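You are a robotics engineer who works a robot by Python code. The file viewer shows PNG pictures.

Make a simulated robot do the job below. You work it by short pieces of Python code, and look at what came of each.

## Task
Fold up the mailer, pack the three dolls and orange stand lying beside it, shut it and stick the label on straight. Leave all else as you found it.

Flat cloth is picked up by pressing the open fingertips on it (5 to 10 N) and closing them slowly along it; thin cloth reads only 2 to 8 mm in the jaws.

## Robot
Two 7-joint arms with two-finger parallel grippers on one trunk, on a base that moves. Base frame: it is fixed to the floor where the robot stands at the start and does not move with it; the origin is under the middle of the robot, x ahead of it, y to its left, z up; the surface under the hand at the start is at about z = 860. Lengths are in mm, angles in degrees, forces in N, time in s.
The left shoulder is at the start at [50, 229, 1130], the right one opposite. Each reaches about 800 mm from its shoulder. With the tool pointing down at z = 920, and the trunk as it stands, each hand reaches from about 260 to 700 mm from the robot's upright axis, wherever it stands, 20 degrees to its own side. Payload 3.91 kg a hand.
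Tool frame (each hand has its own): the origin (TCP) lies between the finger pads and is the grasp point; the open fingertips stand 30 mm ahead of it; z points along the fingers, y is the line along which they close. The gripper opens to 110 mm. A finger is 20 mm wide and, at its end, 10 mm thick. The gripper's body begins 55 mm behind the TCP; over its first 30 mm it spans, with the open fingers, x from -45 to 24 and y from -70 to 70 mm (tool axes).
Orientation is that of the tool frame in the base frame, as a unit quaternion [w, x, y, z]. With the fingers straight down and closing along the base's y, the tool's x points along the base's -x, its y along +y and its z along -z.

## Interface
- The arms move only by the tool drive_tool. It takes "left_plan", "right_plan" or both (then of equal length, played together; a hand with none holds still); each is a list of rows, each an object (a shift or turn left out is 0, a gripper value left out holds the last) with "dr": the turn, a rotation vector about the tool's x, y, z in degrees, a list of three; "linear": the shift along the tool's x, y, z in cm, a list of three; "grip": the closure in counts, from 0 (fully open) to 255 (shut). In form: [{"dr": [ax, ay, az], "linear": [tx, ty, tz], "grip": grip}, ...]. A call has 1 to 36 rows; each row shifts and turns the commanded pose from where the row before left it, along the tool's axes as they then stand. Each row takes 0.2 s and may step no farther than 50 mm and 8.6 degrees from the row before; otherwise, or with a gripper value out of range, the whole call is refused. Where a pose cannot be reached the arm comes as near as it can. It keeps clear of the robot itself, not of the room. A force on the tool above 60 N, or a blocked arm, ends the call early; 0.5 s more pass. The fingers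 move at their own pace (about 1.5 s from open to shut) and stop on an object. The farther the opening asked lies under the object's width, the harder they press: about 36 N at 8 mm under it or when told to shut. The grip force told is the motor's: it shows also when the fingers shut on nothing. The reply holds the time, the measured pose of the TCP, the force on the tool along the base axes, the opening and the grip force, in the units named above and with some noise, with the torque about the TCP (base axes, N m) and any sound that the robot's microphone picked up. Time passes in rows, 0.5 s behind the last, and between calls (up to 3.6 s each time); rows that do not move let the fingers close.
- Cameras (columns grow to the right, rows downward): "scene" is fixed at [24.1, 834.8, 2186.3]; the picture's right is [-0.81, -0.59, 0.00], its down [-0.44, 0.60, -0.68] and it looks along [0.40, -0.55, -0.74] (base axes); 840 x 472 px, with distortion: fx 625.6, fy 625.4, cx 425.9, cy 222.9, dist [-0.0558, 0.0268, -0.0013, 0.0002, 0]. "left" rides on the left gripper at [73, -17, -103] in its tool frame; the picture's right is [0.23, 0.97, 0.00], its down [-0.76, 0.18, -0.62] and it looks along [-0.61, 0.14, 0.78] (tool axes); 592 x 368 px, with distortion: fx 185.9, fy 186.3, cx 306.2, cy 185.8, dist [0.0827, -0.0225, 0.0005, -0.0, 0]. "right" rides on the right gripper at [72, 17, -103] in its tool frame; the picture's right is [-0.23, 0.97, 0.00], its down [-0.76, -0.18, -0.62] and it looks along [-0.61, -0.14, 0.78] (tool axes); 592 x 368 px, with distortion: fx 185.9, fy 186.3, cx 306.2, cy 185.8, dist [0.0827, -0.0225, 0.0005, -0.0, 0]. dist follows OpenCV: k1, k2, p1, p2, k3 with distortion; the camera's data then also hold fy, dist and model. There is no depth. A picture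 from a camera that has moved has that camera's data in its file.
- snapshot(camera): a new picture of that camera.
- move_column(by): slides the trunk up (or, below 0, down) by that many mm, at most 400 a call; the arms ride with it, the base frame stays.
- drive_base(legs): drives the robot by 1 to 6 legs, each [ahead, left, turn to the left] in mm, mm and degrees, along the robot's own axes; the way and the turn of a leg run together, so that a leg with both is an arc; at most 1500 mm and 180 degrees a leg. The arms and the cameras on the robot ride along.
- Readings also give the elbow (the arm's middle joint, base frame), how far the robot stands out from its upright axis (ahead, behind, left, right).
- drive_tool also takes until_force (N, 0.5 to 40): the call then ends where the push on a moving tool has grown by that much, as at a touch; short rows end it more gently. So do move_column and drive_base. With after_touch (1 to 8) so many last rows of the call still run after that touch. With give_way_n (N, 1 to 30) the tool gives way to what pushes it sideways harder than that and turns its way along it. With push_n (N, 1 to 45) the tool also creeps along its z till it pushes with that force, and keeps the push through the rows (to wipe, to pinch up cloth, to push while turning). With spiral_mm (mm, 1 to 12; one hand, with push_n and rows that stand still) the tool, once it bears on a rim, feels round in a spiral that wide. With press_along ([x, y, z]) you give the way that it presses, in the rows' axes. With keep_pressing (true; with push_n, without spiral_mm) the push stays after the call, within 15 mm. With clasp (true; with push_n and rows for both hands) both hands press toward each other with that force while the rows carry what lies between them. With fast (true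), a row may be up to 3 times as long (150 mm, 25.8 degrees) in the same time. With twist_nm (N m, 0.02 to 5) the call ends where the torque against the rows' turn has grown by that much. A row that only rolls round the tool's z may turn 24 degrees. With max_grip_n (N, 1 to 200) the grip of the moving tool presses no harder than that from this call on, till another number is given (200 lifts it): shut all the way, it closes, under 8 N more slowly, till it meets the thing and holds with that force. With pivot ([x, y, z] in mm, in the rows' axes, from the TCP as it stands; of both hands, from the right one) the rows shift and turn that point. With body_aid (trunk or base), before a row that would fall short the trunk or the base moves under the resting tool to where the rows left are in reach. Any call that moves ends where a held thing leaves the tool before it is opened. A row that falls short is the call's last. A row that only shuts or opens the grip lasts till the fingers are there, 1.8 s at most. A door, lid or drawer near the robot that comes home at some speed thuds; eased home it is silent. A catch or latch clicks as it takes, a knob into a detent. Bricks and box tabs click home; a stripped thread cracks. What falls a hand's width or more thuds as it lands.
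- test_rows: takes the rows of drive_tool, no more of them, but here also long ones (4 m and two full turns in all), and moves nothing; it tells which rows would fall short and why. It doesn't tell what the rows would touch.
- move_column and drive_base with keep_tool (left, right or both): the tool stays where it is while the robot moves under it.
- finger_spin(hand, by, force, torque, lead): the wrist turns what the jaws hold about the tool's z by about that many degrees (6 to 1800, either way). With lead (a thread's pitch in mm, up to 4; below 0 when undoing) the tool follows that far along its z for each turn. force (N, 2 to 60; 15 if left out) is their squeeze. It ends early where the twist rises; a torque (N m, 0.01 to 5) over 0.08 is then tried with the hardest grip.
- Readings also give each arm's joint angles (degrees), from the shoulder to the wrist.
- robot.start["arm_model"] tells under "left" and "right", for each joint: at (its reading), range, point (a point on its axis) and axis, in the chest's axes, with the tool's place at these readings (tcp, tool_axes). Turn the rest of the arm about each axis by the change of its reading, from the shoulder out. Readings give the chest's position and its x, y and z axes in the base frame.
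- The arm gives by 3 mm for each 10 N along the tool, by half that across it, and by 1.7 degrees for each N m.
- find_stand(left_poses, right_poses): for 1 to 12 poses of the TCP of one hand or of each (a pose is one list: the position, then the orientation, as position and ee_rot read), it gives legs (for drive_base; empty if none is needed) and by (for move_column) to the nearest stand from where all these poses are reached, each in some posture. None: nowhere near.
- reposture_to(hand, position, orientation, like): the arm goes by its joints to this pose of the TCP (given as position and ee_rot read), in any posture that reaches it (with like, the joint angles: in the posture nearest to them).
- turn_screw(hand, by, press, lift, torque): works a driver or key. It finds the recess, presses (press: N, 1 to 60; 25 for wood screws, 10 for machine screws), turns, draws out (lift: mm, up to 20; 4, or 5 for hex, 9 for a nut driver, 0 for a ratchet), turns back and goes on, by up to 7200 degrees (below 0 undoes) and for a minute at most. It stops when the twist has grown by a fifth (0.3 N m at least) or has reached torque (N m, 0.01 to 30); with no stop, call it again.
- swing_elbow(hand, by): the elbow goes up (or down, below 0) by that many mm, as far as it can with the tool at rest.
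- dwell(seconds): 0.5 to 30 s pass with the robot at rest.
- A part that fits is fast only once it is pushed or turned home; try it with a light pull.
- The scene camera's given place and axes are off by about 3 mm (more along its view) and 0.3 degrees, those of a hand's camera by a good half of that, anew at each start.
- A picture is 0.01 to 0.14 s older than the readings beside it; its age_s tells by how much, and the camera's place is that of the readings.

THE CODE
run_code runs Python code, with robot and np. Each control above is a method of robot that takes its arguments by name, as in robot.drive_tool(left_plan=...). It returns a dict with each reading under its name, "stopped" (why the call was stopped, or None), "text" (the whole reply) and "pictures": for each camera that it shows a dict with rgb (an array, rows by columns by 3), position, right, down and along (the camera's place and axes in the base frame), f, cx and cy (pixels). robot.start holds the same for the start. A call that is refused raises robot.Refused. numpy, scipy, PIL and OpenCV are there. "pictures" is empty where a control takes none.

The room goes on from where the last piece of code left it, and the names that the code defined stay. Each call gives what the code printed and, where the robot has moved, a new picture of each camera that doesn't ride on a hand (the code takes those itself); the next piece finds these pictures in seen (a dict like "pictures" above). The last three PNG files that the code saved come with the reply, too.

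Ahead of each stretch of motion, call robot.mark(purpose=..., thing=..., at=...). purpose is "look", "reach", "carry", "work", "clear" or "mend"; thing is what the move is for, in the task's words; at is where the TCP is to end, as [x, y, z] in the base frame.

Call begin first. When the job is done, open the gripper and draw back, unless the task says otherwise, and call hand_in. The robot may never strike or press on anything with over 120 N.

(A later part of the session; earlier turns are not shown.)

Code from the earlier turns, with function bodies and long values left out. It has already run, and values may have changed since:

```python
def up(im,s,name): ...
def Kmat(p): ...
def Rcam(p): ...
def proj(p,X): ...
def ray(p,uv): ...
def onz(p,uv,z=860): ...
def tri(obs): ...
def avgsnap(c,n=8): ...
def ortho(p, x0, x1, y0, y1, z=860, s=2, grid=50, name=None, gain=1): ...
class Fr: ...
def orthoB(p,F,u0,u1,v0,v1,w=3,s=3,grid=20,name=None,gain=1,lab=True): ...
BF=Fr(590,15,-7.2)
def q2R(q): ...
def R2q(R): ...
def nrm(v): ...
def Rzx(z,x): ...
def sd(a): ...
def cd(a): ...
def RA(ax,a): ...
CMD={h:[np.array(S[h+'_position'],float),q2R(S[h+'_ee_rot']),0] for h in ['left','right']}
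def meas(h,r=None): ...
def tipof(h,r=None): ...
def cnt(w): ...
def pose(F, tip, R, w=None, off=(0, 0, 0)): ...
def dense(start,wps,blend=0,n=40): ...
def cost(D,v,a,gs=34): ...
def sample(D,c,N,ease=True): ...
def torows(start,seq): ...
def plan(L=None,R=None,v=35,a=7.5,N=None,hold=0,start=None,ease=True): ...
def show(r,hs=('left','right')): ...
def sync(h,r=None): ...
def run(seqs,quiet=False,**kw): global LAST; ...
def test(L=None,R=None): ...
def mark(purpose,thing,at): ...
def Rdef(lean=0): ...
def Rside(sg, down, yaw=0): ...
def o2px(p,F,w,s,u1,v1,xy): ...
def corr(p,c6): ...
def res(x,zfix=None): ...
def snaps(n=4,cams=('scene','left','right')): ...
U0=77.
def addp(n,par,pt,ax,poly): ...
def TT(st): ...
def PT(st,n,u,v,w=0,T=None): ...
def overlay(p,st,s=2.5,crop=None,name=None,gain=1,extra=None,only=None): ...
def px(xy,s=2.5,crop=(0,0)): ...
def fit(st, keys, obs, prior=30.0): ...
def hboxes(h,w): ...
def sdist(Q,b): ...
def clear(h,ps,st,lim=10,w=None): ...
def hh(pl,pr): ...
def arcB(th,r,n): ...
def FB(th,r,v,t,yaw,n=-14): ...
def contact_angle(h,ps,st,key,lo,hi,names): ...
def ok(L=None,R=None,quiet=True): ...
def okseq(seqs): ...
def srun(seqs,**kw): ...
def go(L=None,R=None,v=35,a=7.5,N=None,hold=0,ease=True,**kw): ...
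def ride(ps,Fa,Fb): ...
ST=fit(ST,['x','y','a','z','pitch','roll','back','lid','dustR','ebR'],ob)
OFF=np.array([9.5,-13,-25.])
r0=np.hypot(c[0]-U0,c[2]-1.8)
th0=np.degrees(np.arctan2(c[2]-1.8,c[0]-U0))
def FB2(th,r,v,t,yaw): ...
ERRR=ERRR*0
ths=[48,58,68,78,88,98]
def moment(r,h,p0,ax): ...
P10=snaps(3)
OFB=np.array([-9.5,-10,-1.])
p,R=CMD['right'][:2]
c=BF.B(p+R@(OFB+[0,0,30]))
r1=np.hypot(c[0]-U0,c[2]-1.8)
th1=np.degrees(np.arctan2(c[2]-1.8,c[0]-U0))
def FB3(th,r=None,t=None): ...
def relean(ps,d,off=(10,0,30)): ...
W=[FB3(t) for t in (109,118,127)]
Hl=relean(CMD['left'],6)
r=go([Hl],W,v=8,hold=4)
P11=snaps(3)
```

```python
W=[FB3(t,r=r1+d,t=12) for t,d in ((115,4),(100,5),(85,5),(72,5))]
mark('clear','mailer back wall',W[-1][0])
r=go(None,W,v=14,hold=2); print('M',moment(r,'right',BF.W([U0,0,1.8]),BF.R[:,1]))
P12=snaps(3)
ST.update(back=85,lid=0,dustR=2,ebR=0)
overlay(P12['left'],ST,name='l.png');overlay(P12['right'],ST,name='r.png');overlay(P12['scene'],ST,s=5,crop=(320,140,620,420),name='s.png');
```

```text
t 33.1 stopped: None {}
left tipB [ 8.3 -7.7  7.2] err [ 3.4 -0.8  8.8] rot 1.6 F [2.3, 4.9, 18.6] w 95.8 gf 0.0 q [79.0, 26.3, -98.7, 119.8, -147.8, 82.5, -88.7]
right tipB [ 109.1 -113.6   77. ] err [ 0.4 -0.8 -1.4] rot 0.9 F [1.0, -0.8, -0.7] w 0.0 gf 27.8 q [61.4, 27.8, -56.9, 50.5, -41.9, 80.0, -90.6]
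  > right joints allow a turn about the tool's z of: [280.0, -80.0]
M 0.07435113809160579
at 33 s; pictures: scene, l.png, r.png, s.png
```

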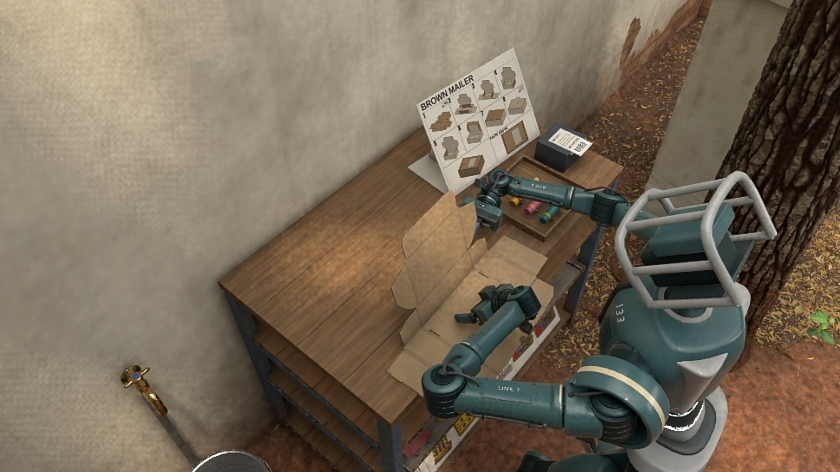

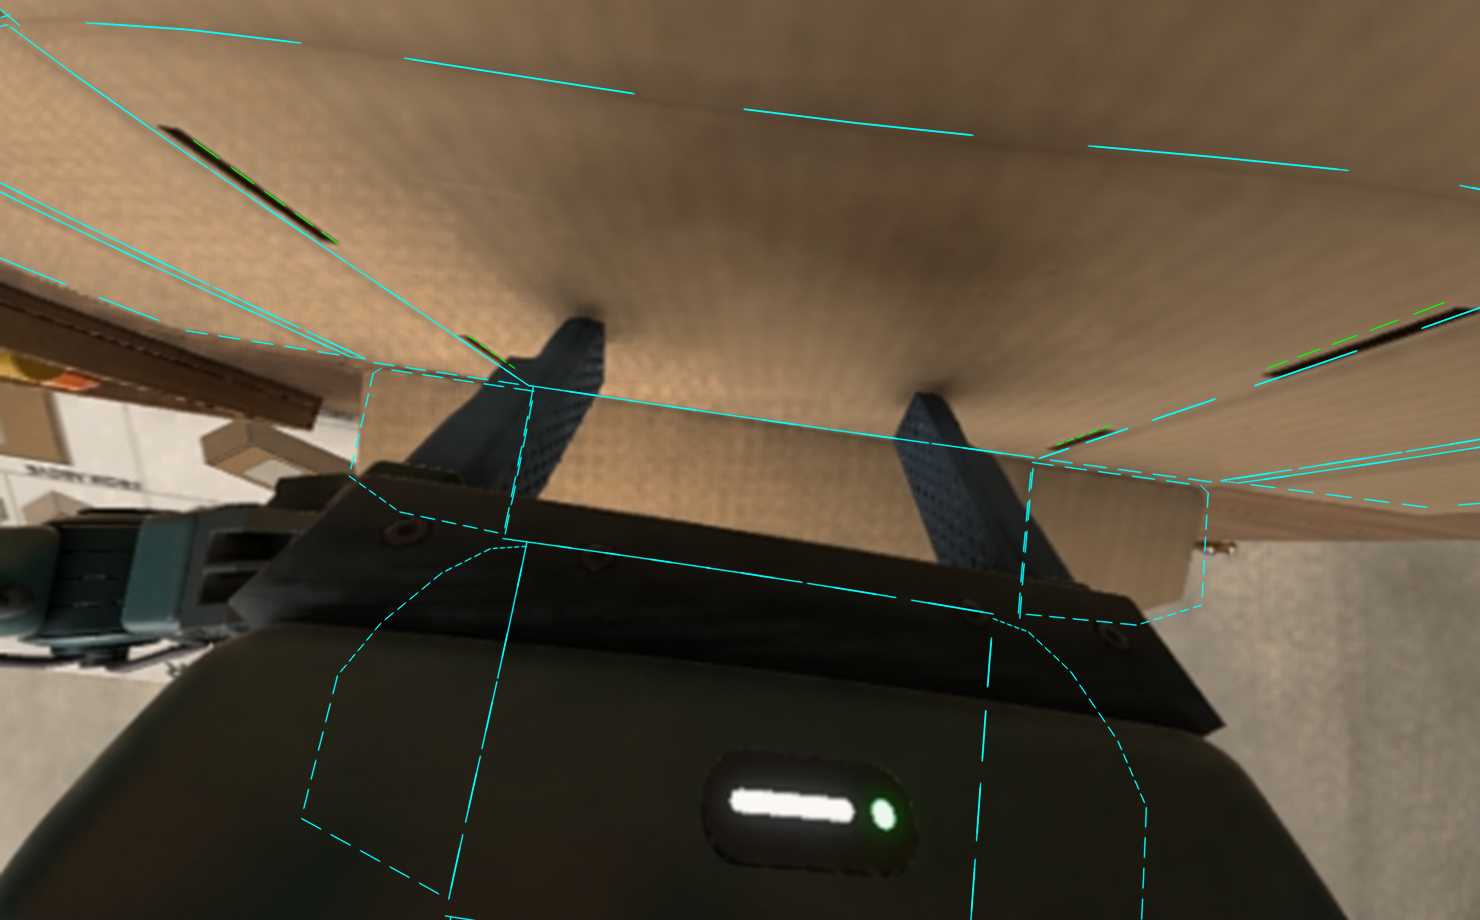

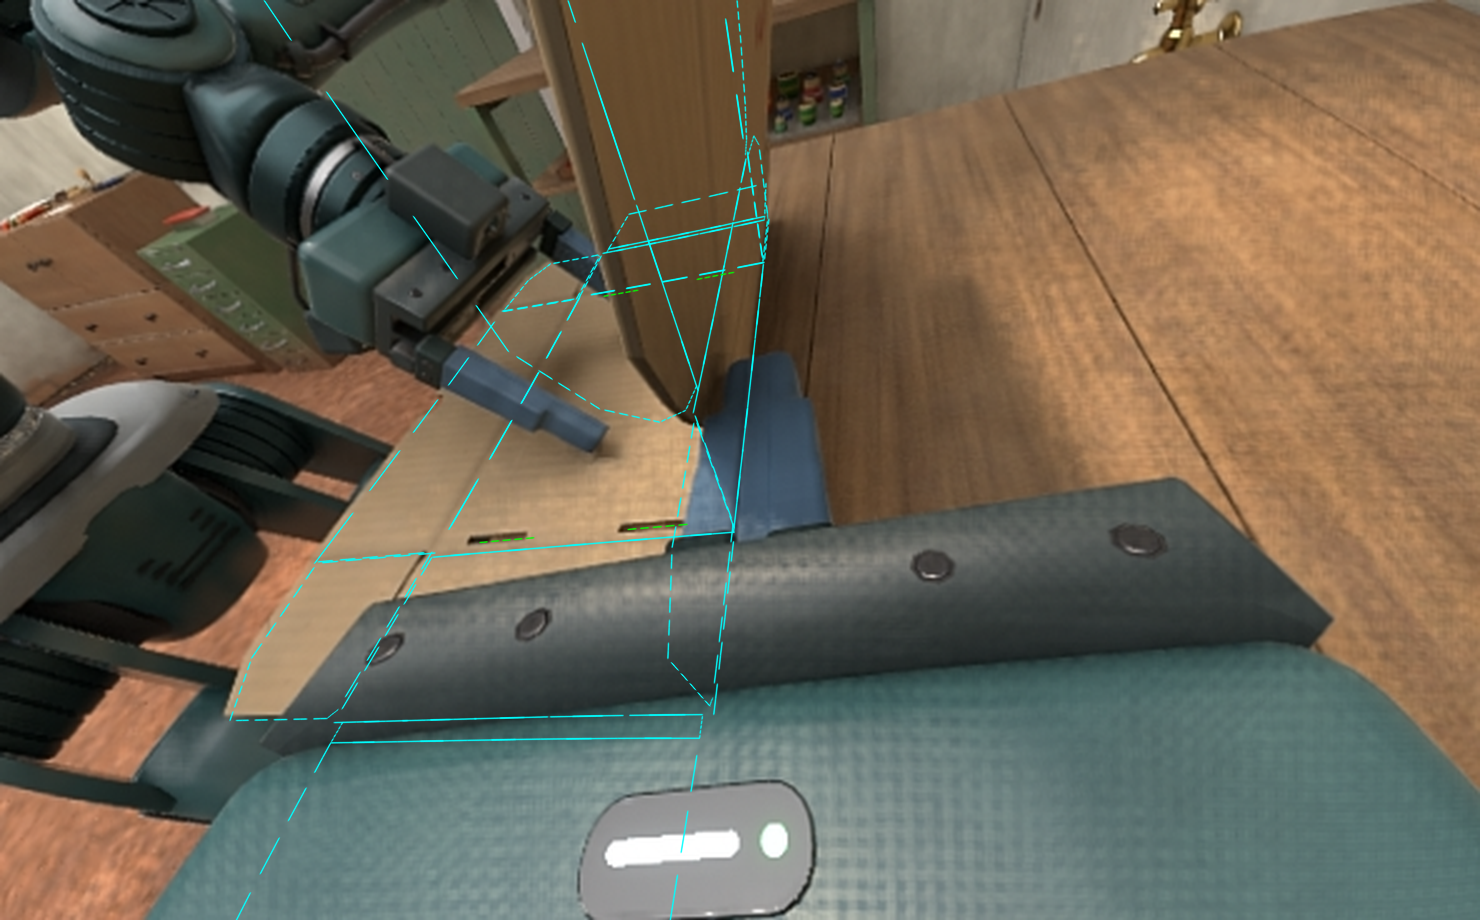

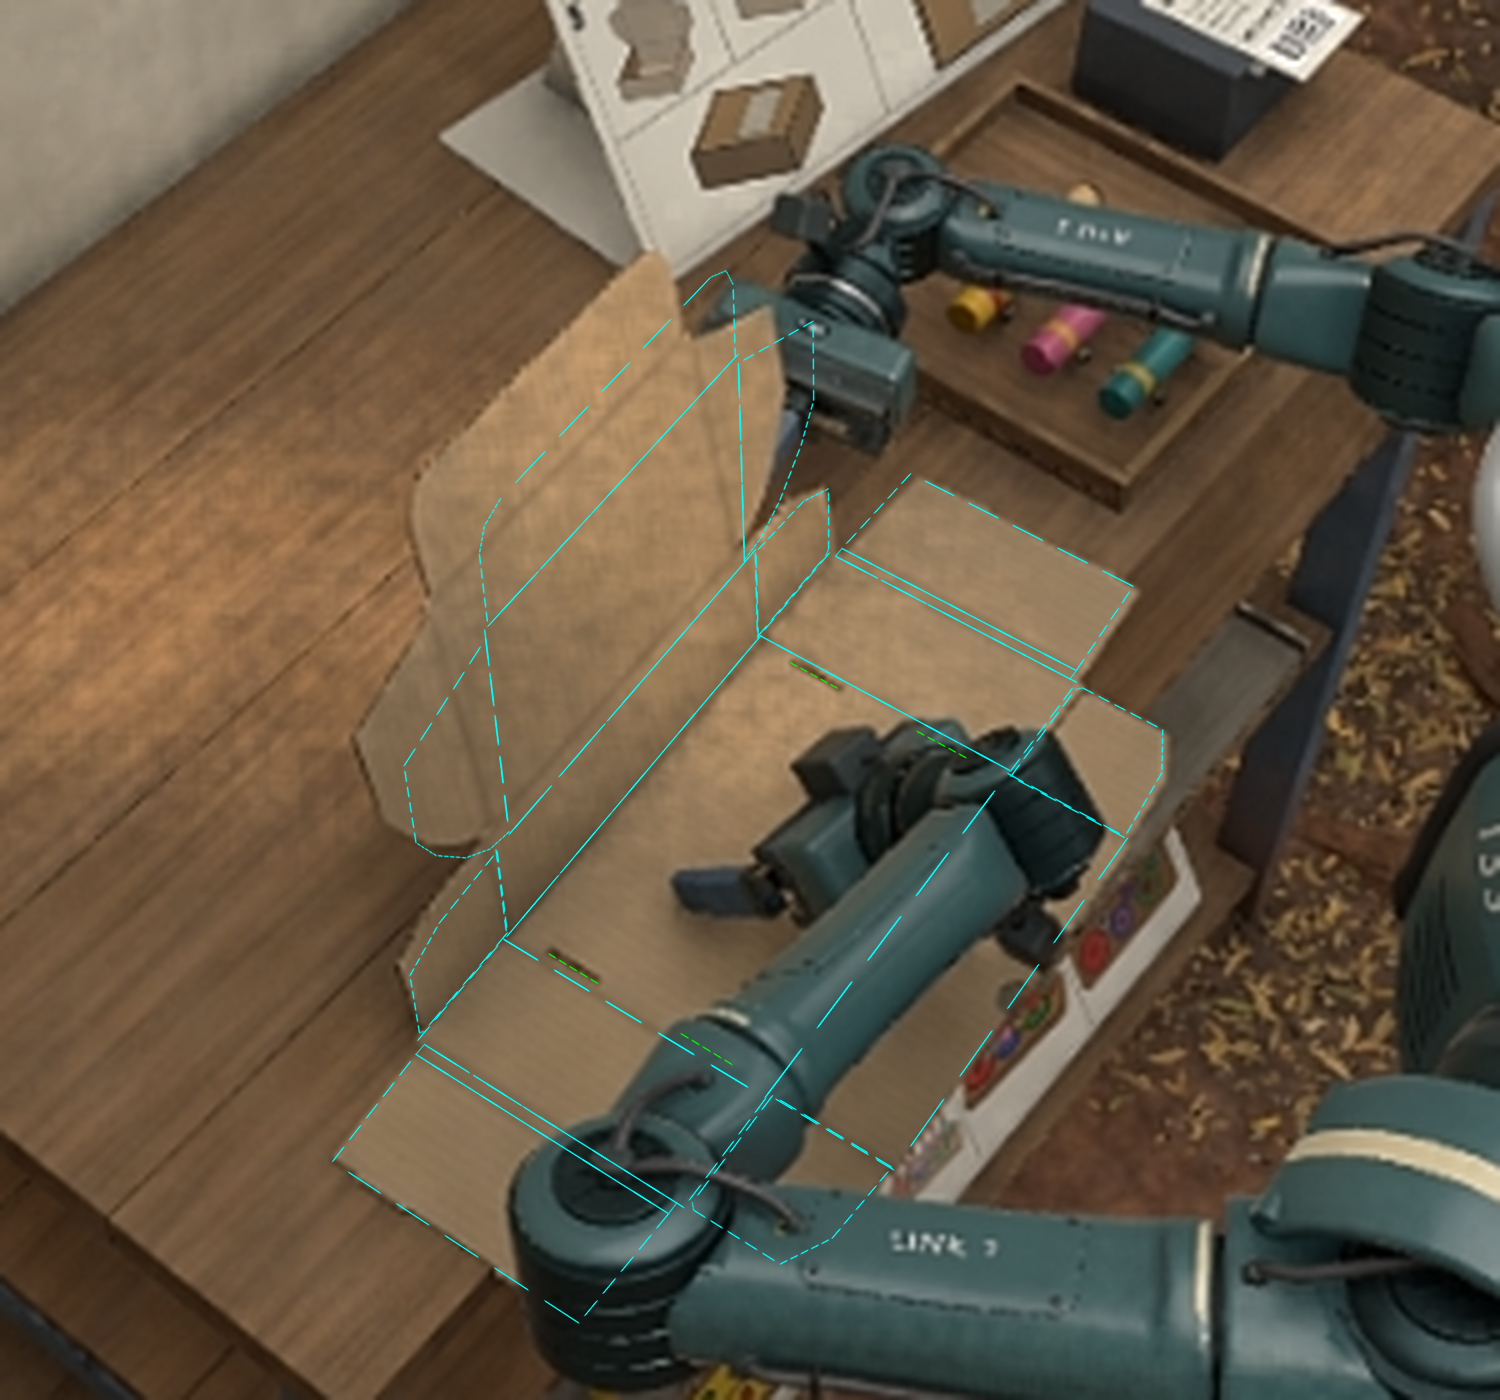

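```python
sc=P12['scene']; rr=P12['right']; cs=(320,140)
ob=[(sc,'dustR',269,-170,px((772,305),5,cs)),(sc,'dustL',269,170,px((353,740),5,cs)),(sc,'ebL',129.8,188,px((397,965),5,cs)),(sc,'ebR',129.8,-188,px((829,486),5,cs)),(rr,'dustR',213,-170,px((630,357)))]
ST=fit(ST,['back','lid','dustR','ebR'],ob)
OFB=np.array([-9.5,-9,-1.])
def FB4(th,r=58,v=-105):
    a=arcB(th,r,-1.8); t=np.interp(th,[80,120,150,175],[12,14,24,33]); yaw=np.interp(th,[70,110,140],[6,12,16])
    return pose(BF,[a[0],v,a[1]],Rside(1,t,yaw),0,off=OFB)
for th in (68,80,95,110,120,130,140,150,160,172):
    s=dict(ST); s.update(back=max(th,76),dustR=3,lid=0,ebR=5); w_=FB4(th)
    print(th,[x for x in clear('right',w_,s,lim=10) if x[1][:3]!='tip'],BF.B(w_[0]-190*w_[1][:,2]).round(),[x for x in clear('left',[*meas('left'),cnt(96)],s,lim=25) if x[2] not in('base','table')][:1])
print(ok(R=[FB4(t) for t in (68,80,95,110,120,130,140,150,160,172)]))
```

```text
{'back': 72.0, 'lid': 7.3, 'dustR': 6.0, 'ebR': 10.2} res [ 0.1  0.5  0.3  0.5 -1.4  0.1 -0.2  0.4  0.1 -2.8]
68 [(0.1, 'fin-', 'dustR', (157, -126)), (2.4, 'fin-', 'ebR', (145, -127)), (5.5, 'body', 'ebR', (129, -188)), (7.1, 'motor', 'ebR', (129, -188))] [ 132. -315.  110.] []
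80 [(-3.0, 'fin-', 'ebR', (144, -131)), (-1.8, 'fin-', 'dustR', (158, -127)), (6.5, 'motor', 'ebR', (129, -188)), (7.5, 'body', 'ebR', (129, -188)), (8.9, 'fin+', 'dustR', (162, -122))] [ 125. -314.  113.] []
95 [(0.0, 'fin-', 'ebR', (144, -129)), (0.5, 'fin-', 'dustR', (157, -126)), (7.8, 'motor', 'ebR', (129, -188))] [ 118. -312.  117.] []
110 [(2.4, 'fin-', 'ebR', (139, -128)), (6.6, 'fin-', 'dustR', (156, -124)), (9.0, 'motor', 'ebR', (129, -188))] [ 111. -309.  117.] []
120 [(3.6, 'fin-', 'ebR', (139, -128)), (9.8, 'motor', 'ebR', (129, -188))] [ 107. -307.  115.] []
130 [(5.5, 'fin-', 'ebR', (139, -128))] [ 102. -302.  122.] [(4.0, 'motor', 'lid', (212, 27))]
140 [(7.6, 'fin-', 'ebR', (139, -128))] [  98. -296.  127.] [(-34.6, 'wrist', 'tuck', (358, 21))]
150 [(9.4, 'fin-', 'ebR', (139, -128))] [  90. -291.  130.] [(-23.8, 'body', 'lid', (248, -33))]
160 [] [  84. -285.  133.] [(-19.6, 'cam', 'lid', (298, 0))]
172 [] [  78. -276.  136.] [(-4.8, 'tip+', 'back', (148, 46))]
True
at 33 s; pictures: scene
```

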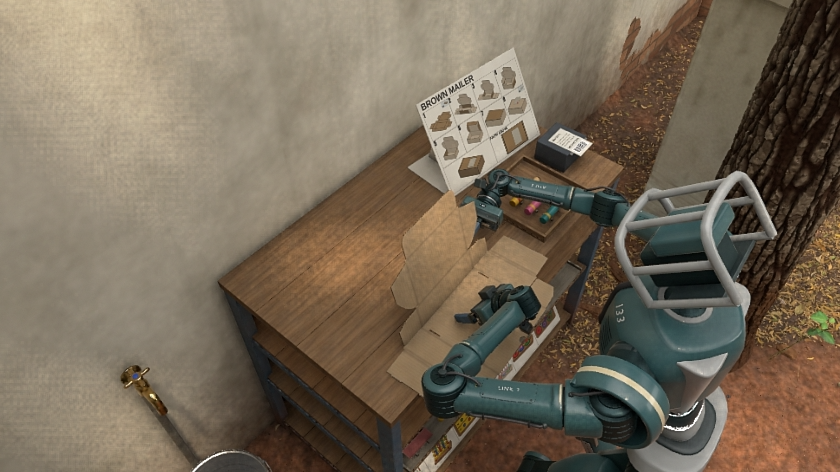

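```python
a=arcB(60,66,-1.8); Wa=pose(BF,[a[0],-116,a[1]],Rside(1,12,3),0,off=OFB)
W=[Wa,FB4(59)]
mark('reach','mailer back wall',W[-1][0])
r=go(None,W,v=9,hold=2); print('M',moment(r,'right',BF.W([U0,0,1.8]),BF.R[:,1]))
P13=snaps(3)
ST.update(back=70,lid=2,dustR=2,ebR=3)
overlay(P13['right'],ST,name='r.png');overlay(P13['scene'],ST,s=5,crop=(320,140,620,420),name='s.png');
```

```text
t 34.4 stopped: None {}
left tipB [ 8.4 -7.6  7.2] err [ 3.4 -0.8  8.8] rot 1.6 F [2.1, 3.8, 18.3] w 95.8 gf 0.1 q [79.0, 26.3, -98.7, 119.8, -147.7, 82.4, -88.7]
right tipB [ 117.7 -103.1   58.5] err [ 0.4 -2.1 -1.4] rot 0.9 F [-0.1, -3.3, -0.4] w 0.0 gf 28.3 q [61.6, 23.9, -57.3, 44.2, -42.7, 81.0, -93.9]
  > right joints allow a turn about the tool's z of: [280.0, -80.0]
M -0.011491821746509421
at 34 s; pictures: scene, r.png, s.png
```

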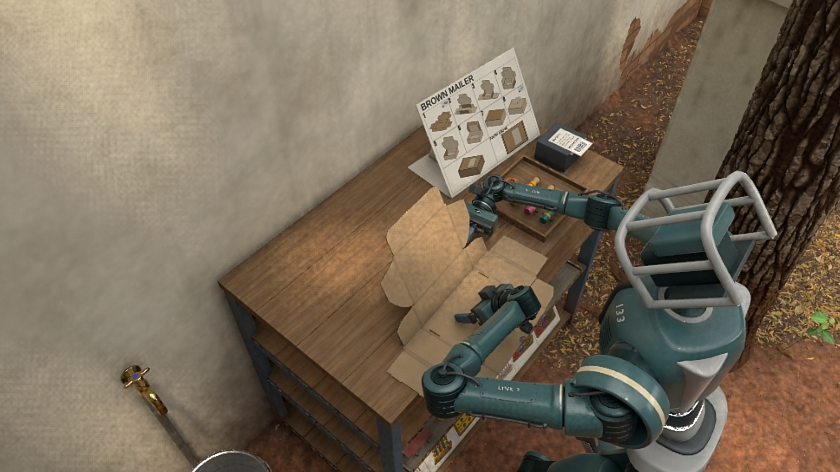

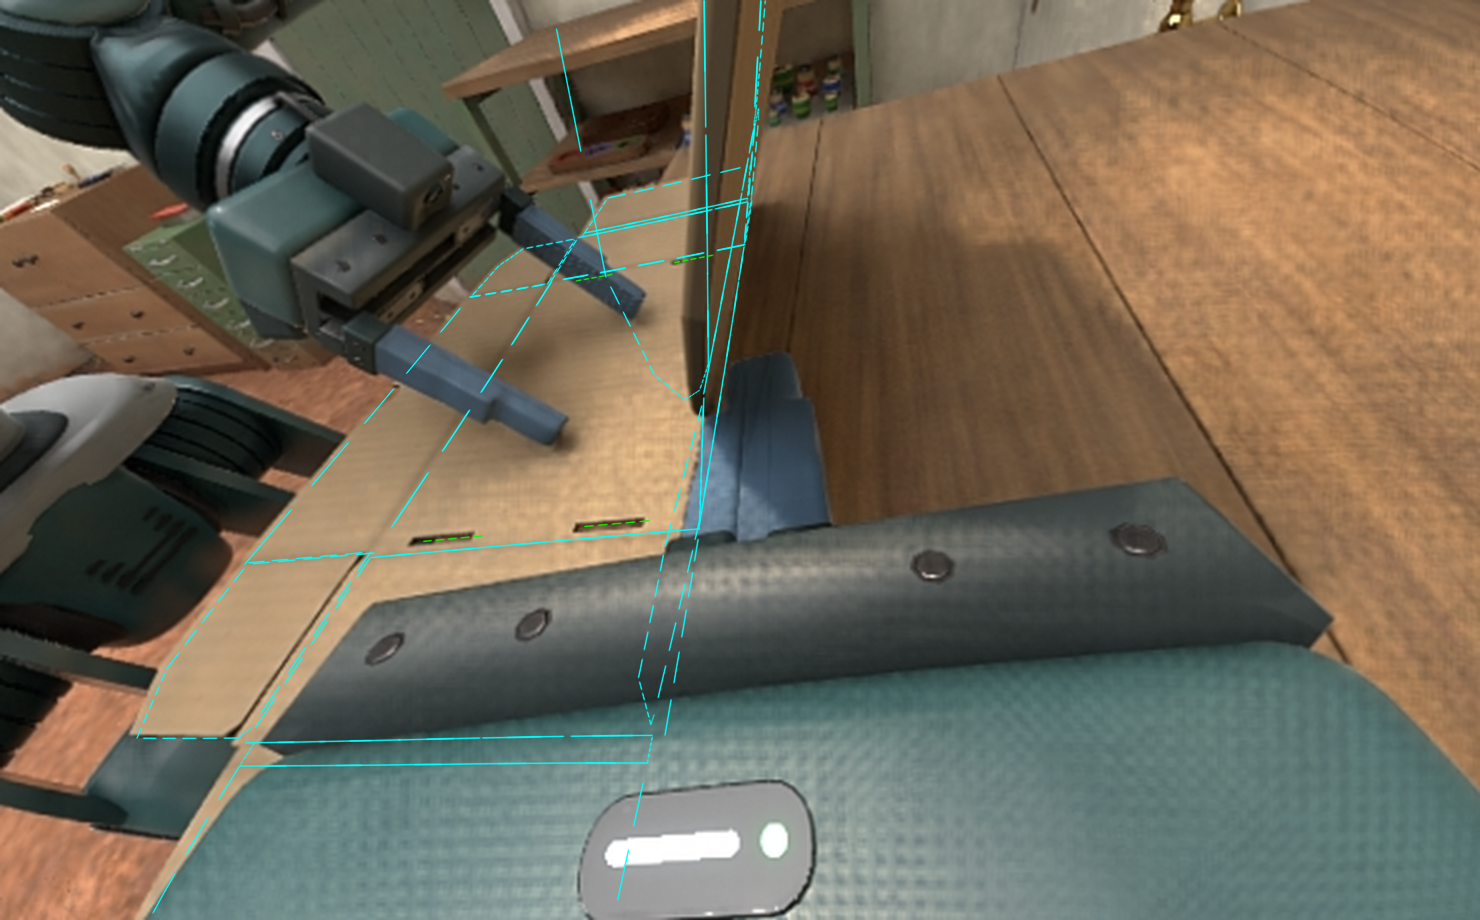

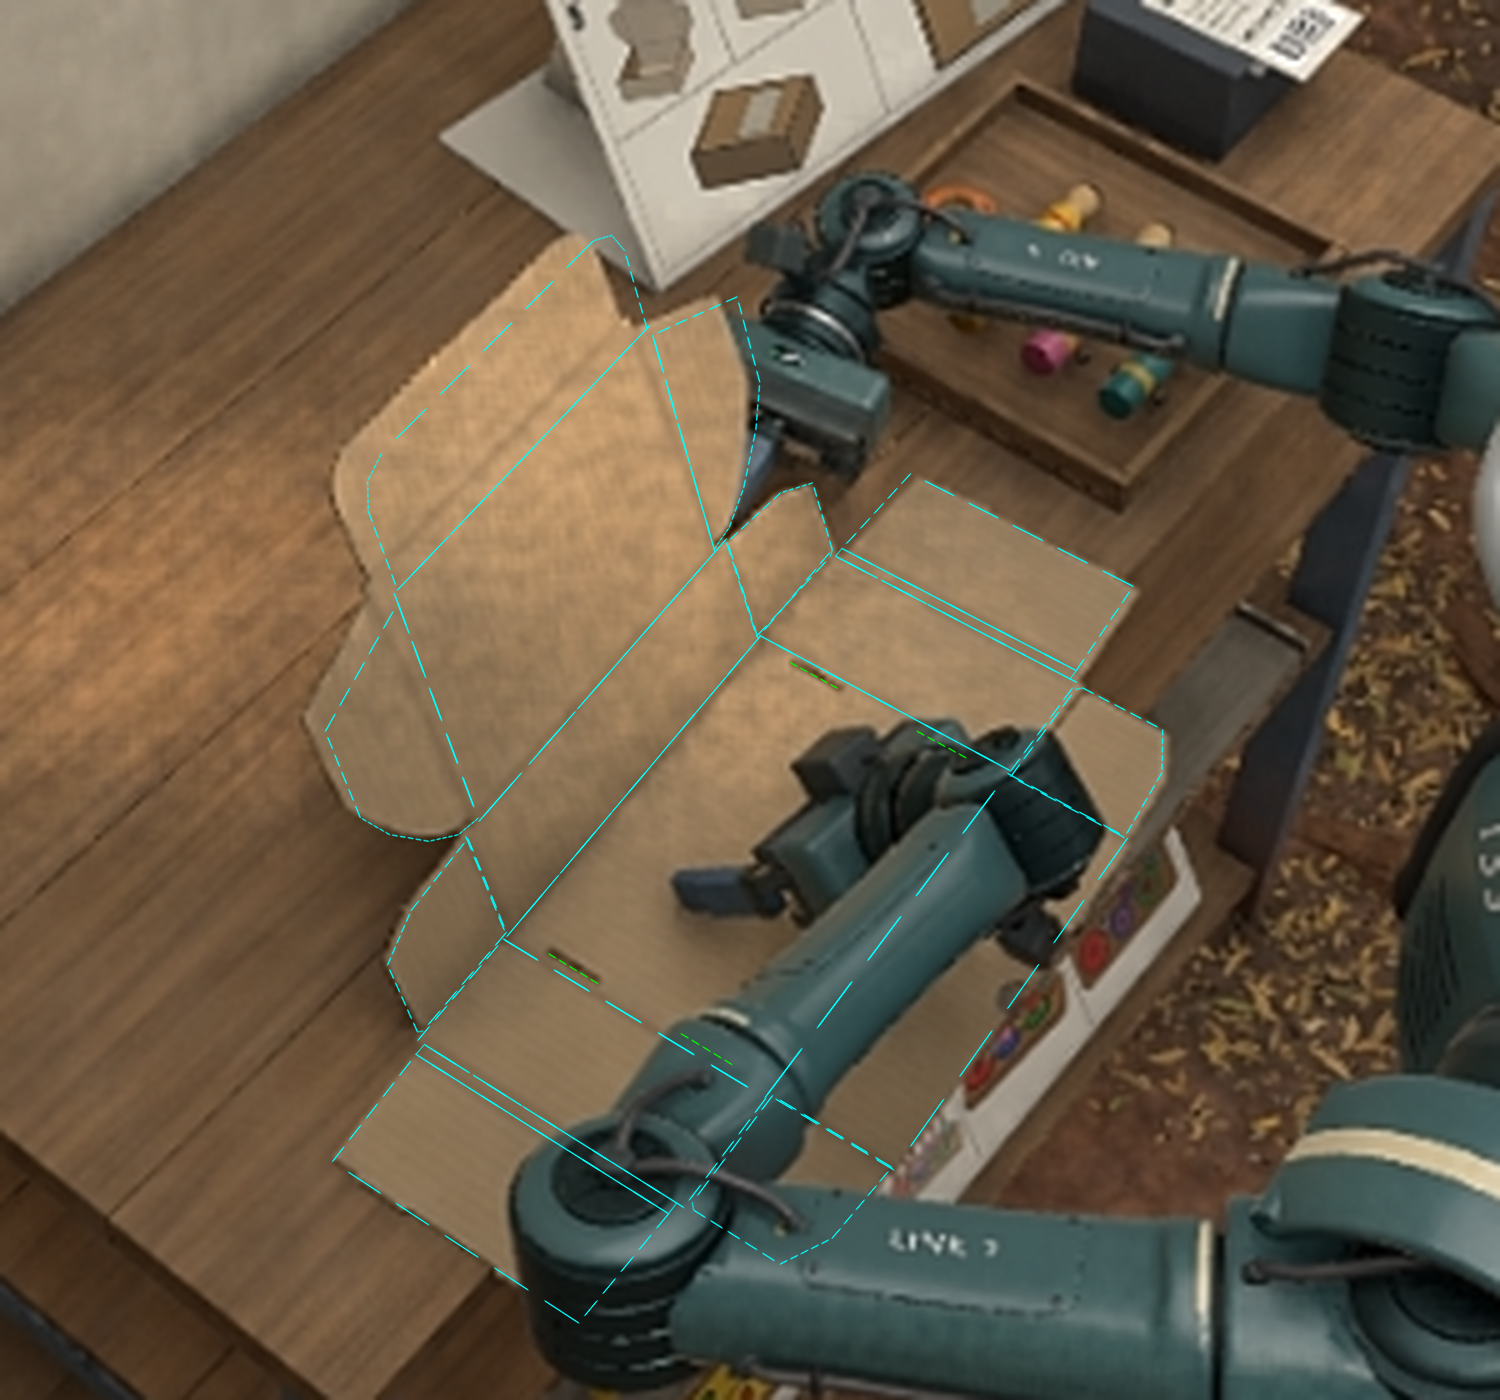

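```python
W=[FB4(t,r=np.interp(t,[60,128],[58,57]),v=-107.5) for t in (68,80,92,104,116,128)]
mark('work','mailer back wall',W[-1][0])
r=go(None,W,v=12,hold=2); print('M',moment(r,'right',BF.W([U0,0,1.8]),BF.R[:,1]))
P14=snaps(3)
ST.update(back=125,lid=1,dustR=2,ebR=3)
overlay(P14['left'],ST,name='l.png');overlay(P14['right'],ST,name='r.png');overlay(P14['scene'],ST,s=5,crop=(320,140,620,420),name='s.png');
```

```text
t 36.3 stopped: None {}
left tipB [ 8.4 -7.7  7.2] err [ 3.4 -0.8  8.8] rot 1.5 F [2.3, 2.4, 18.1] w 95.8 gf 0.0 q [79.0, 26.3, -98.7, 119.7, -147.7, 82.4, -88.7]
right tipB [  52.2 -101.1   58.3] err [0.8 0.4 1.2] rot 1.1 F [0.8, 1.1, 4.4] w 0.0 gf 27.9 q [58.2, 32.1, -59.1, 63.1, -44.8, 80.4, -88.9]
  > right joints allow a turn about the tool's z of: [300.0, -90.0]
M 0.17931596383681495
at 36 s; pictures: scene, l.png, r.png, s.png
```

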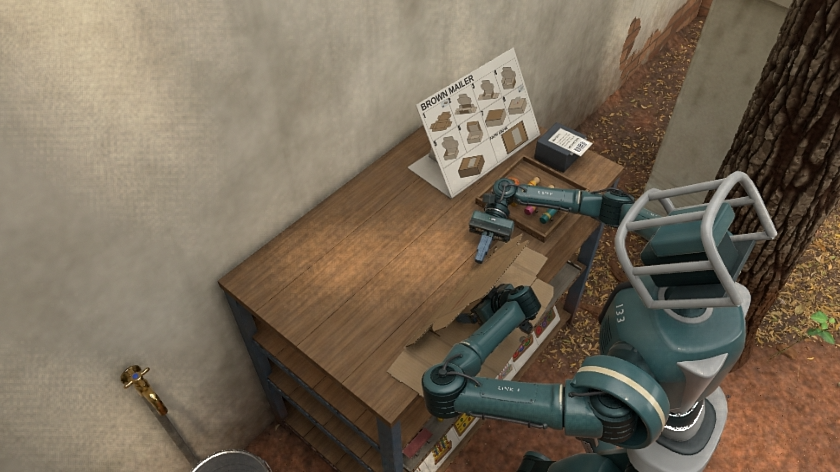

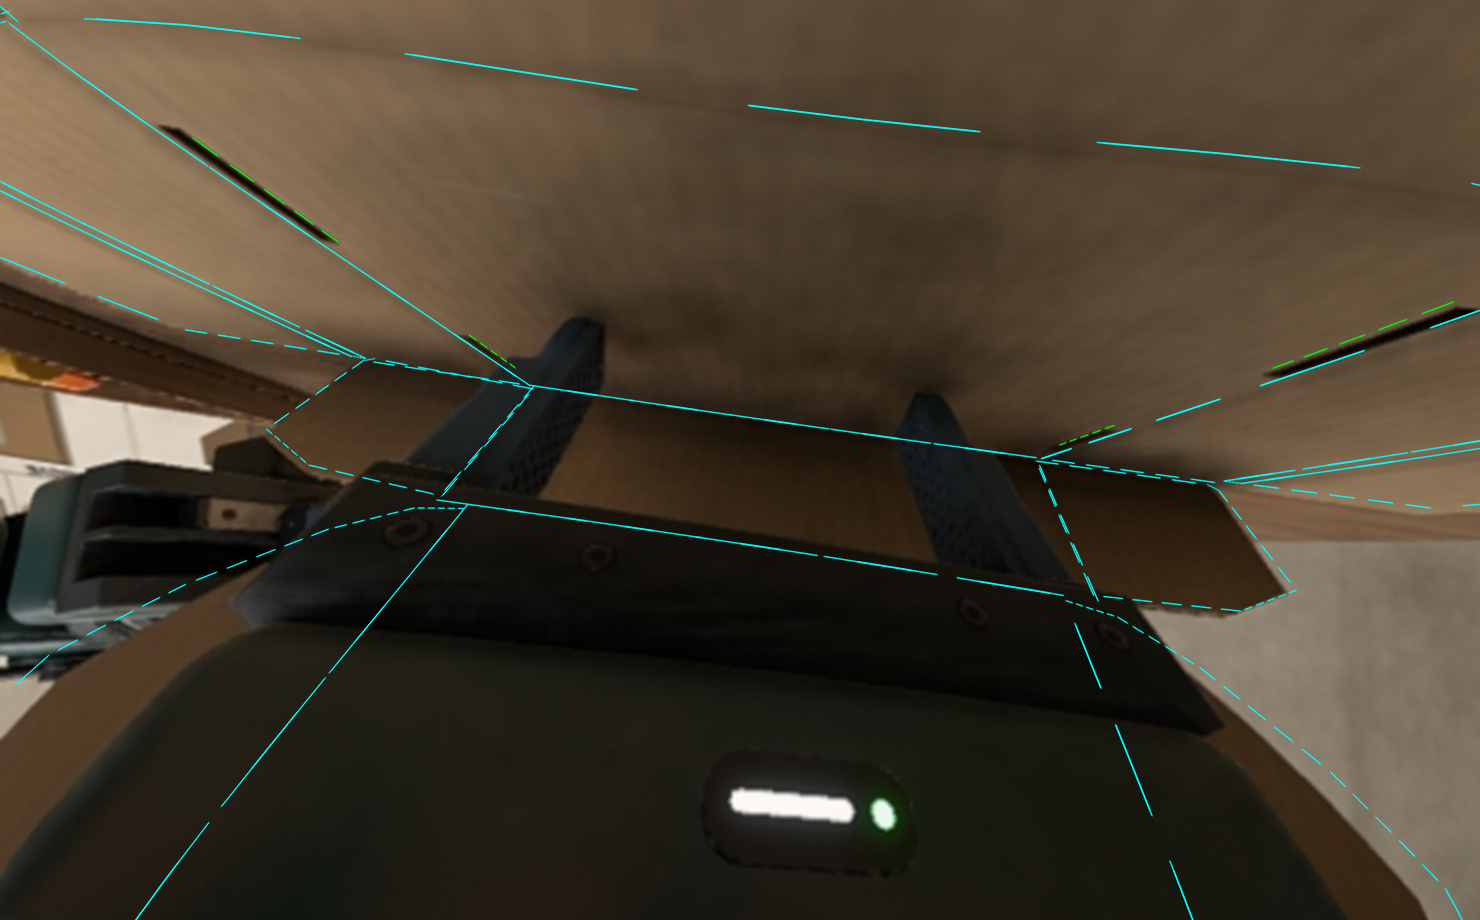

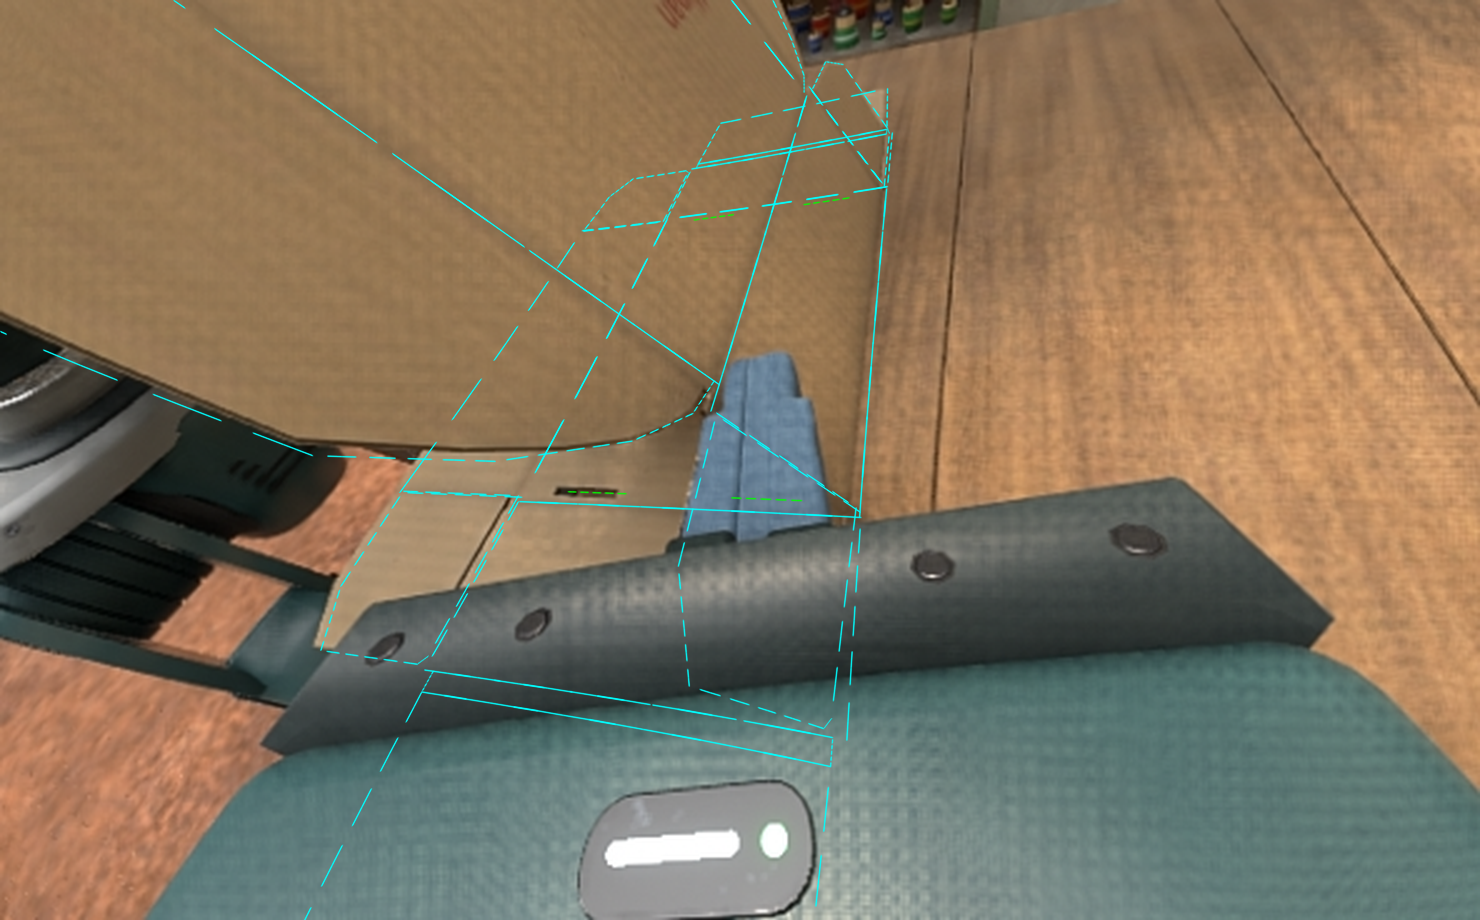

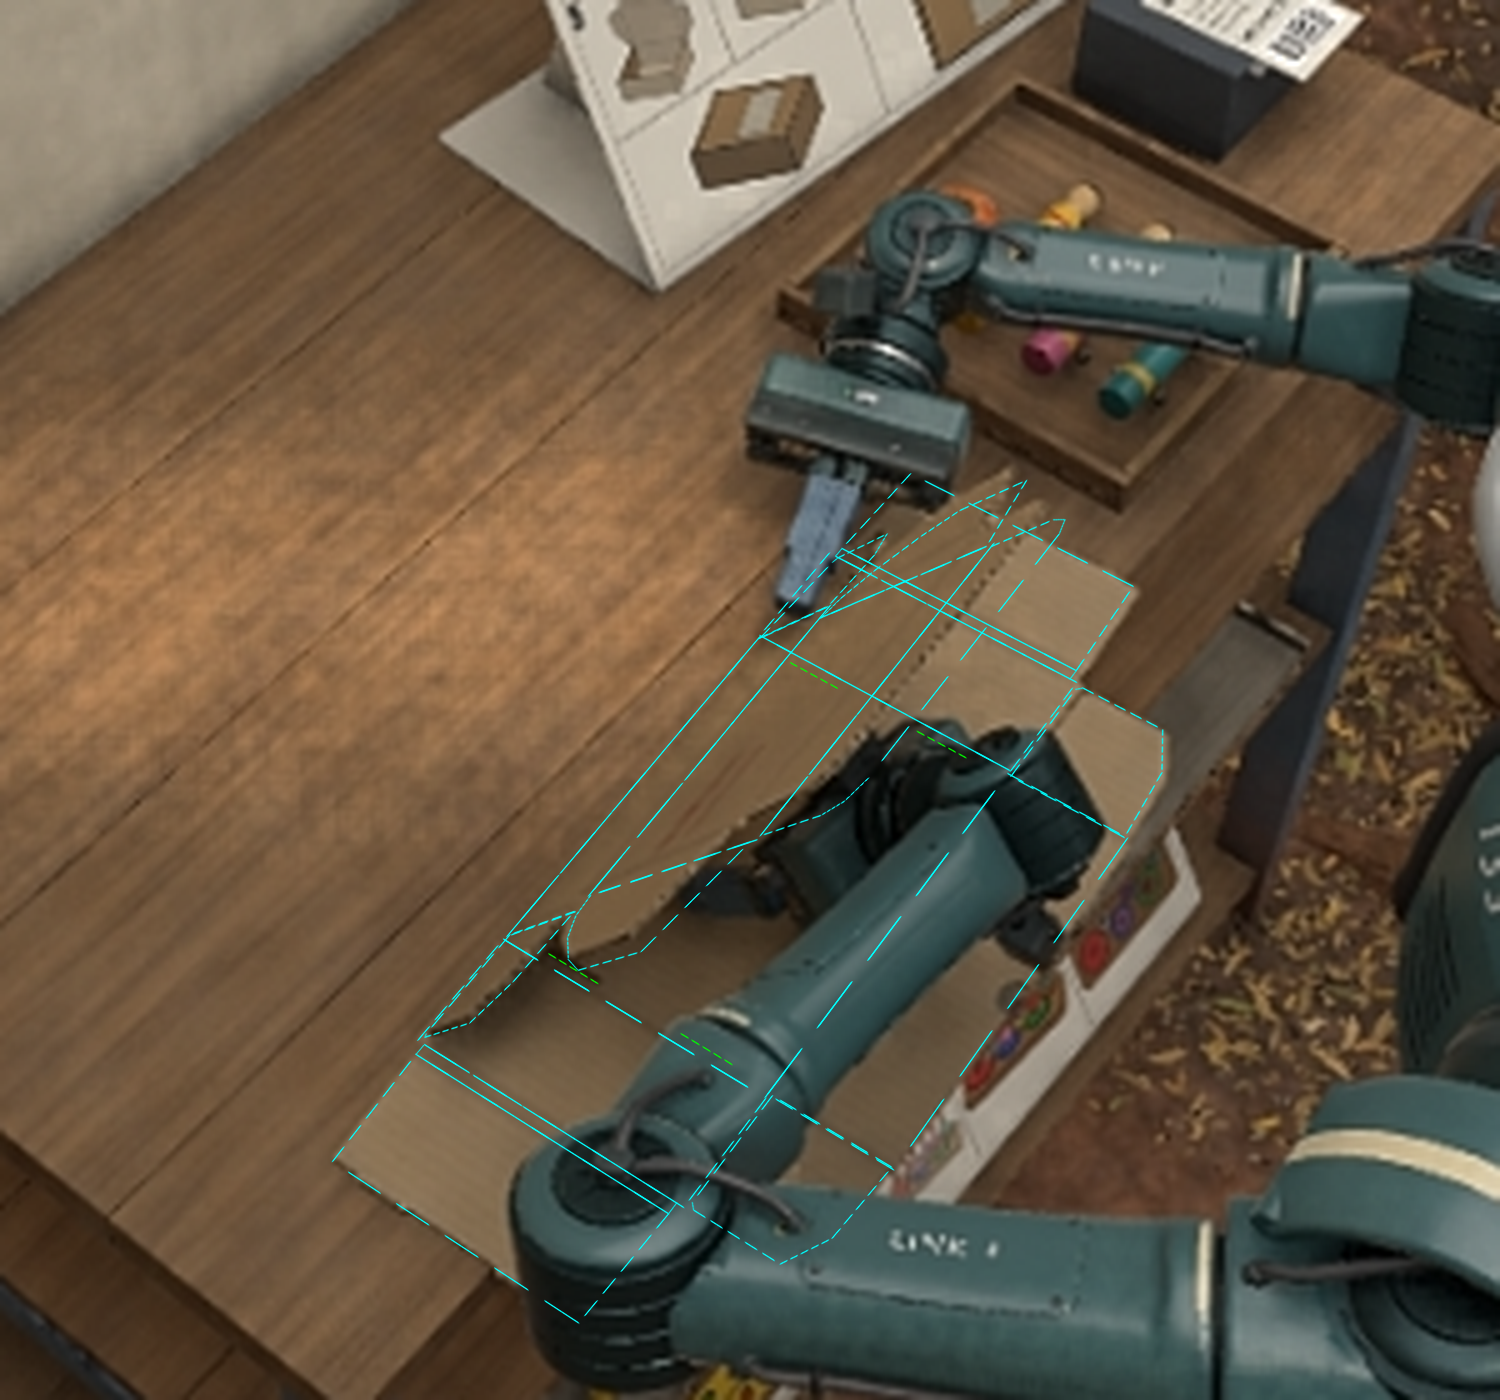

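```python
Rh0=BF.R.T@CMD['left'][1]; c0=BF.B(CMD['left'][0]+CMD['left'][1]@np.array([10,0,30])); print(c0)
Rh1=RA([1,0,0],-10)@Rdef(22); print(Rh1[:,2])
W=[pose(BF,[c0[0]-1,c0[1],5],Rh0,96,off=(10,0,0)),pose(BF,[-22,10,22],Rh0,88,off=(10,0,0)),pose(BF,[-35,110,30],Rdef(38),50,off=(10,0,0)),pose(BF,[-15,205,28],RA([1,0,0],-7)@Rdef(28),8,off=(10,0,0)),pose(BF,[15,240,14],Rh1,0,off=(10,0,0))]
Wp=[pose(BF,[17,242,-6],Rh1,0,off=(10,0,0))]
s1=plan(W,v=32); st=dict(CMD); st['left']=s1['left'][-1]; s2=plan(Wp,N=4,start=st,hold=2)
s=dict(ST); s.update(back=123)
for q in s1['left'][1::2]: print([x for x in clear('left',q,s,lim=18) if x[2] not in('base','table')][:2],hh(q,CMD['right'])[0])
for th in (135,150,165,178):
    s.update(back=th); print(th,[x for x in clear('left',Wp[0],s,lim=25) if x[2] not in('inL','table','rimL')][:2])
print(okseq({'left':s1['left']+s2['left']}))
```

```text
[-2.86 -5.01 -8.5 ]
[ 0.37 -0.16 -0.91]
[] (84.6, 'tip-', 'tip-')
[] (143.0, 'tip-', 'tip-')
[] (196.5, 'body', 'tip-')
[(2.1, 'motor', 'dustL', (269, 170)), (13.2, 'wrist', 'dustL', (274, 155))] (246.8, 'body', 'tip-')
[(6.0, 'body', 'dustL', (214, 170)), (15.8, 'tip+', 'inL', (6, 240))] (283.9, 'body', 'tip+')
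135 [(18.9, 'body', 'dustL', (213, 170))]
150 [(22.4, 'body', 'dustL', (213, 170))]
165 []
178 []
True
at 36 s; pictures: scene
```

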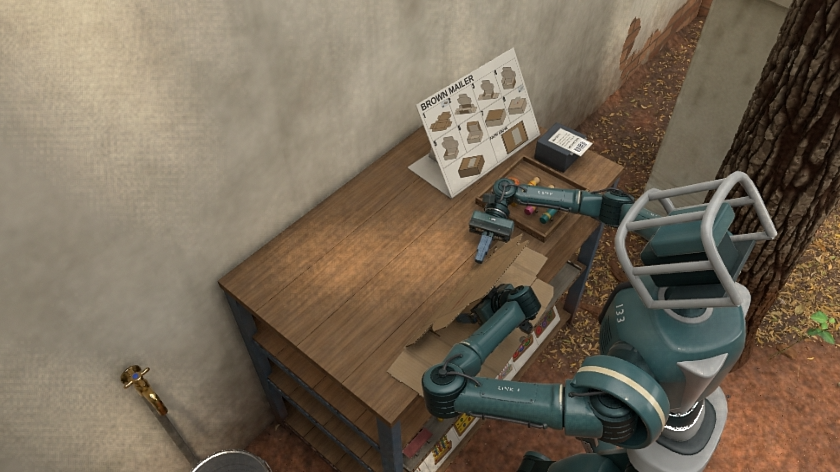

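```python
Rh1=RA([1,0,0],-10)@Rdef(31)
W=[pose(BF,[c0[0]-1,c0[1],5],Rh0,96,off=(10,0,0)),pose(BF,[-22,10,22],Rh0,88,off=(10,0,0)),pose(BF,[-40,120,27],Rdef(38),50,off=(10,0,0)),pose(BF,[-28,222,25],RA([1,0,0],-8)@Rdef(35),8,off=(10,0,0)),pose(BF,[8,244,13],Rh1,0,off=(10,0,0))]
Wp=[pose(BF,[10,246,-5.5],Rh1,0,off=(10,0,0))]
s1=plan(W,v=30); st=dict(CMD); st['left']=s1['left'][-1]; s2=plan(Wp,N=4,start=st,hold=2)
s=dict(ST); s.update(back=123)
c=[x for q in s1['left'] for x in clear('left',q,s,lim=14) if x[2] not in('base','table','inL')]; print(c)
assert not c
mark('reach','mailer side panel',Wp[0][0])
r=srun({'left':s1['left']+s2['left']})
P15=snaps(3)
ST.update(back=122)
overlay(P15['left'],ST,name='l.png');overlay(P15['scene'],ST,s=5,crop=(320,140,620,420),name='s.png');
```

```text
[]
t 40.0 stopped: None {}
left tipB [ 18.4 246.1   6. ] err [-0.4 -0.9  6.3] rot 0.9 F [-3.9, 0.6, 13.2] w 0.1 gf 27.4 q [80.1, 73.9, -94.8, 121.8, -122.2, 53.3, -118.7]
right tipB [  50.8 -104.1   56.4] err [-0.6 -2.6 -0.5] rot 0.9 F [0.6, 0.7, 3.3] w 0.0 gf 27.6 q [58.1, 32.3, -59.1, 63.4, -45.1, 80.2, -89.0]
  > left joints allow a turn about the tool's z of: [50.0, -300.0]
at 40 s; pictures: scene, l.png, s.png
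```

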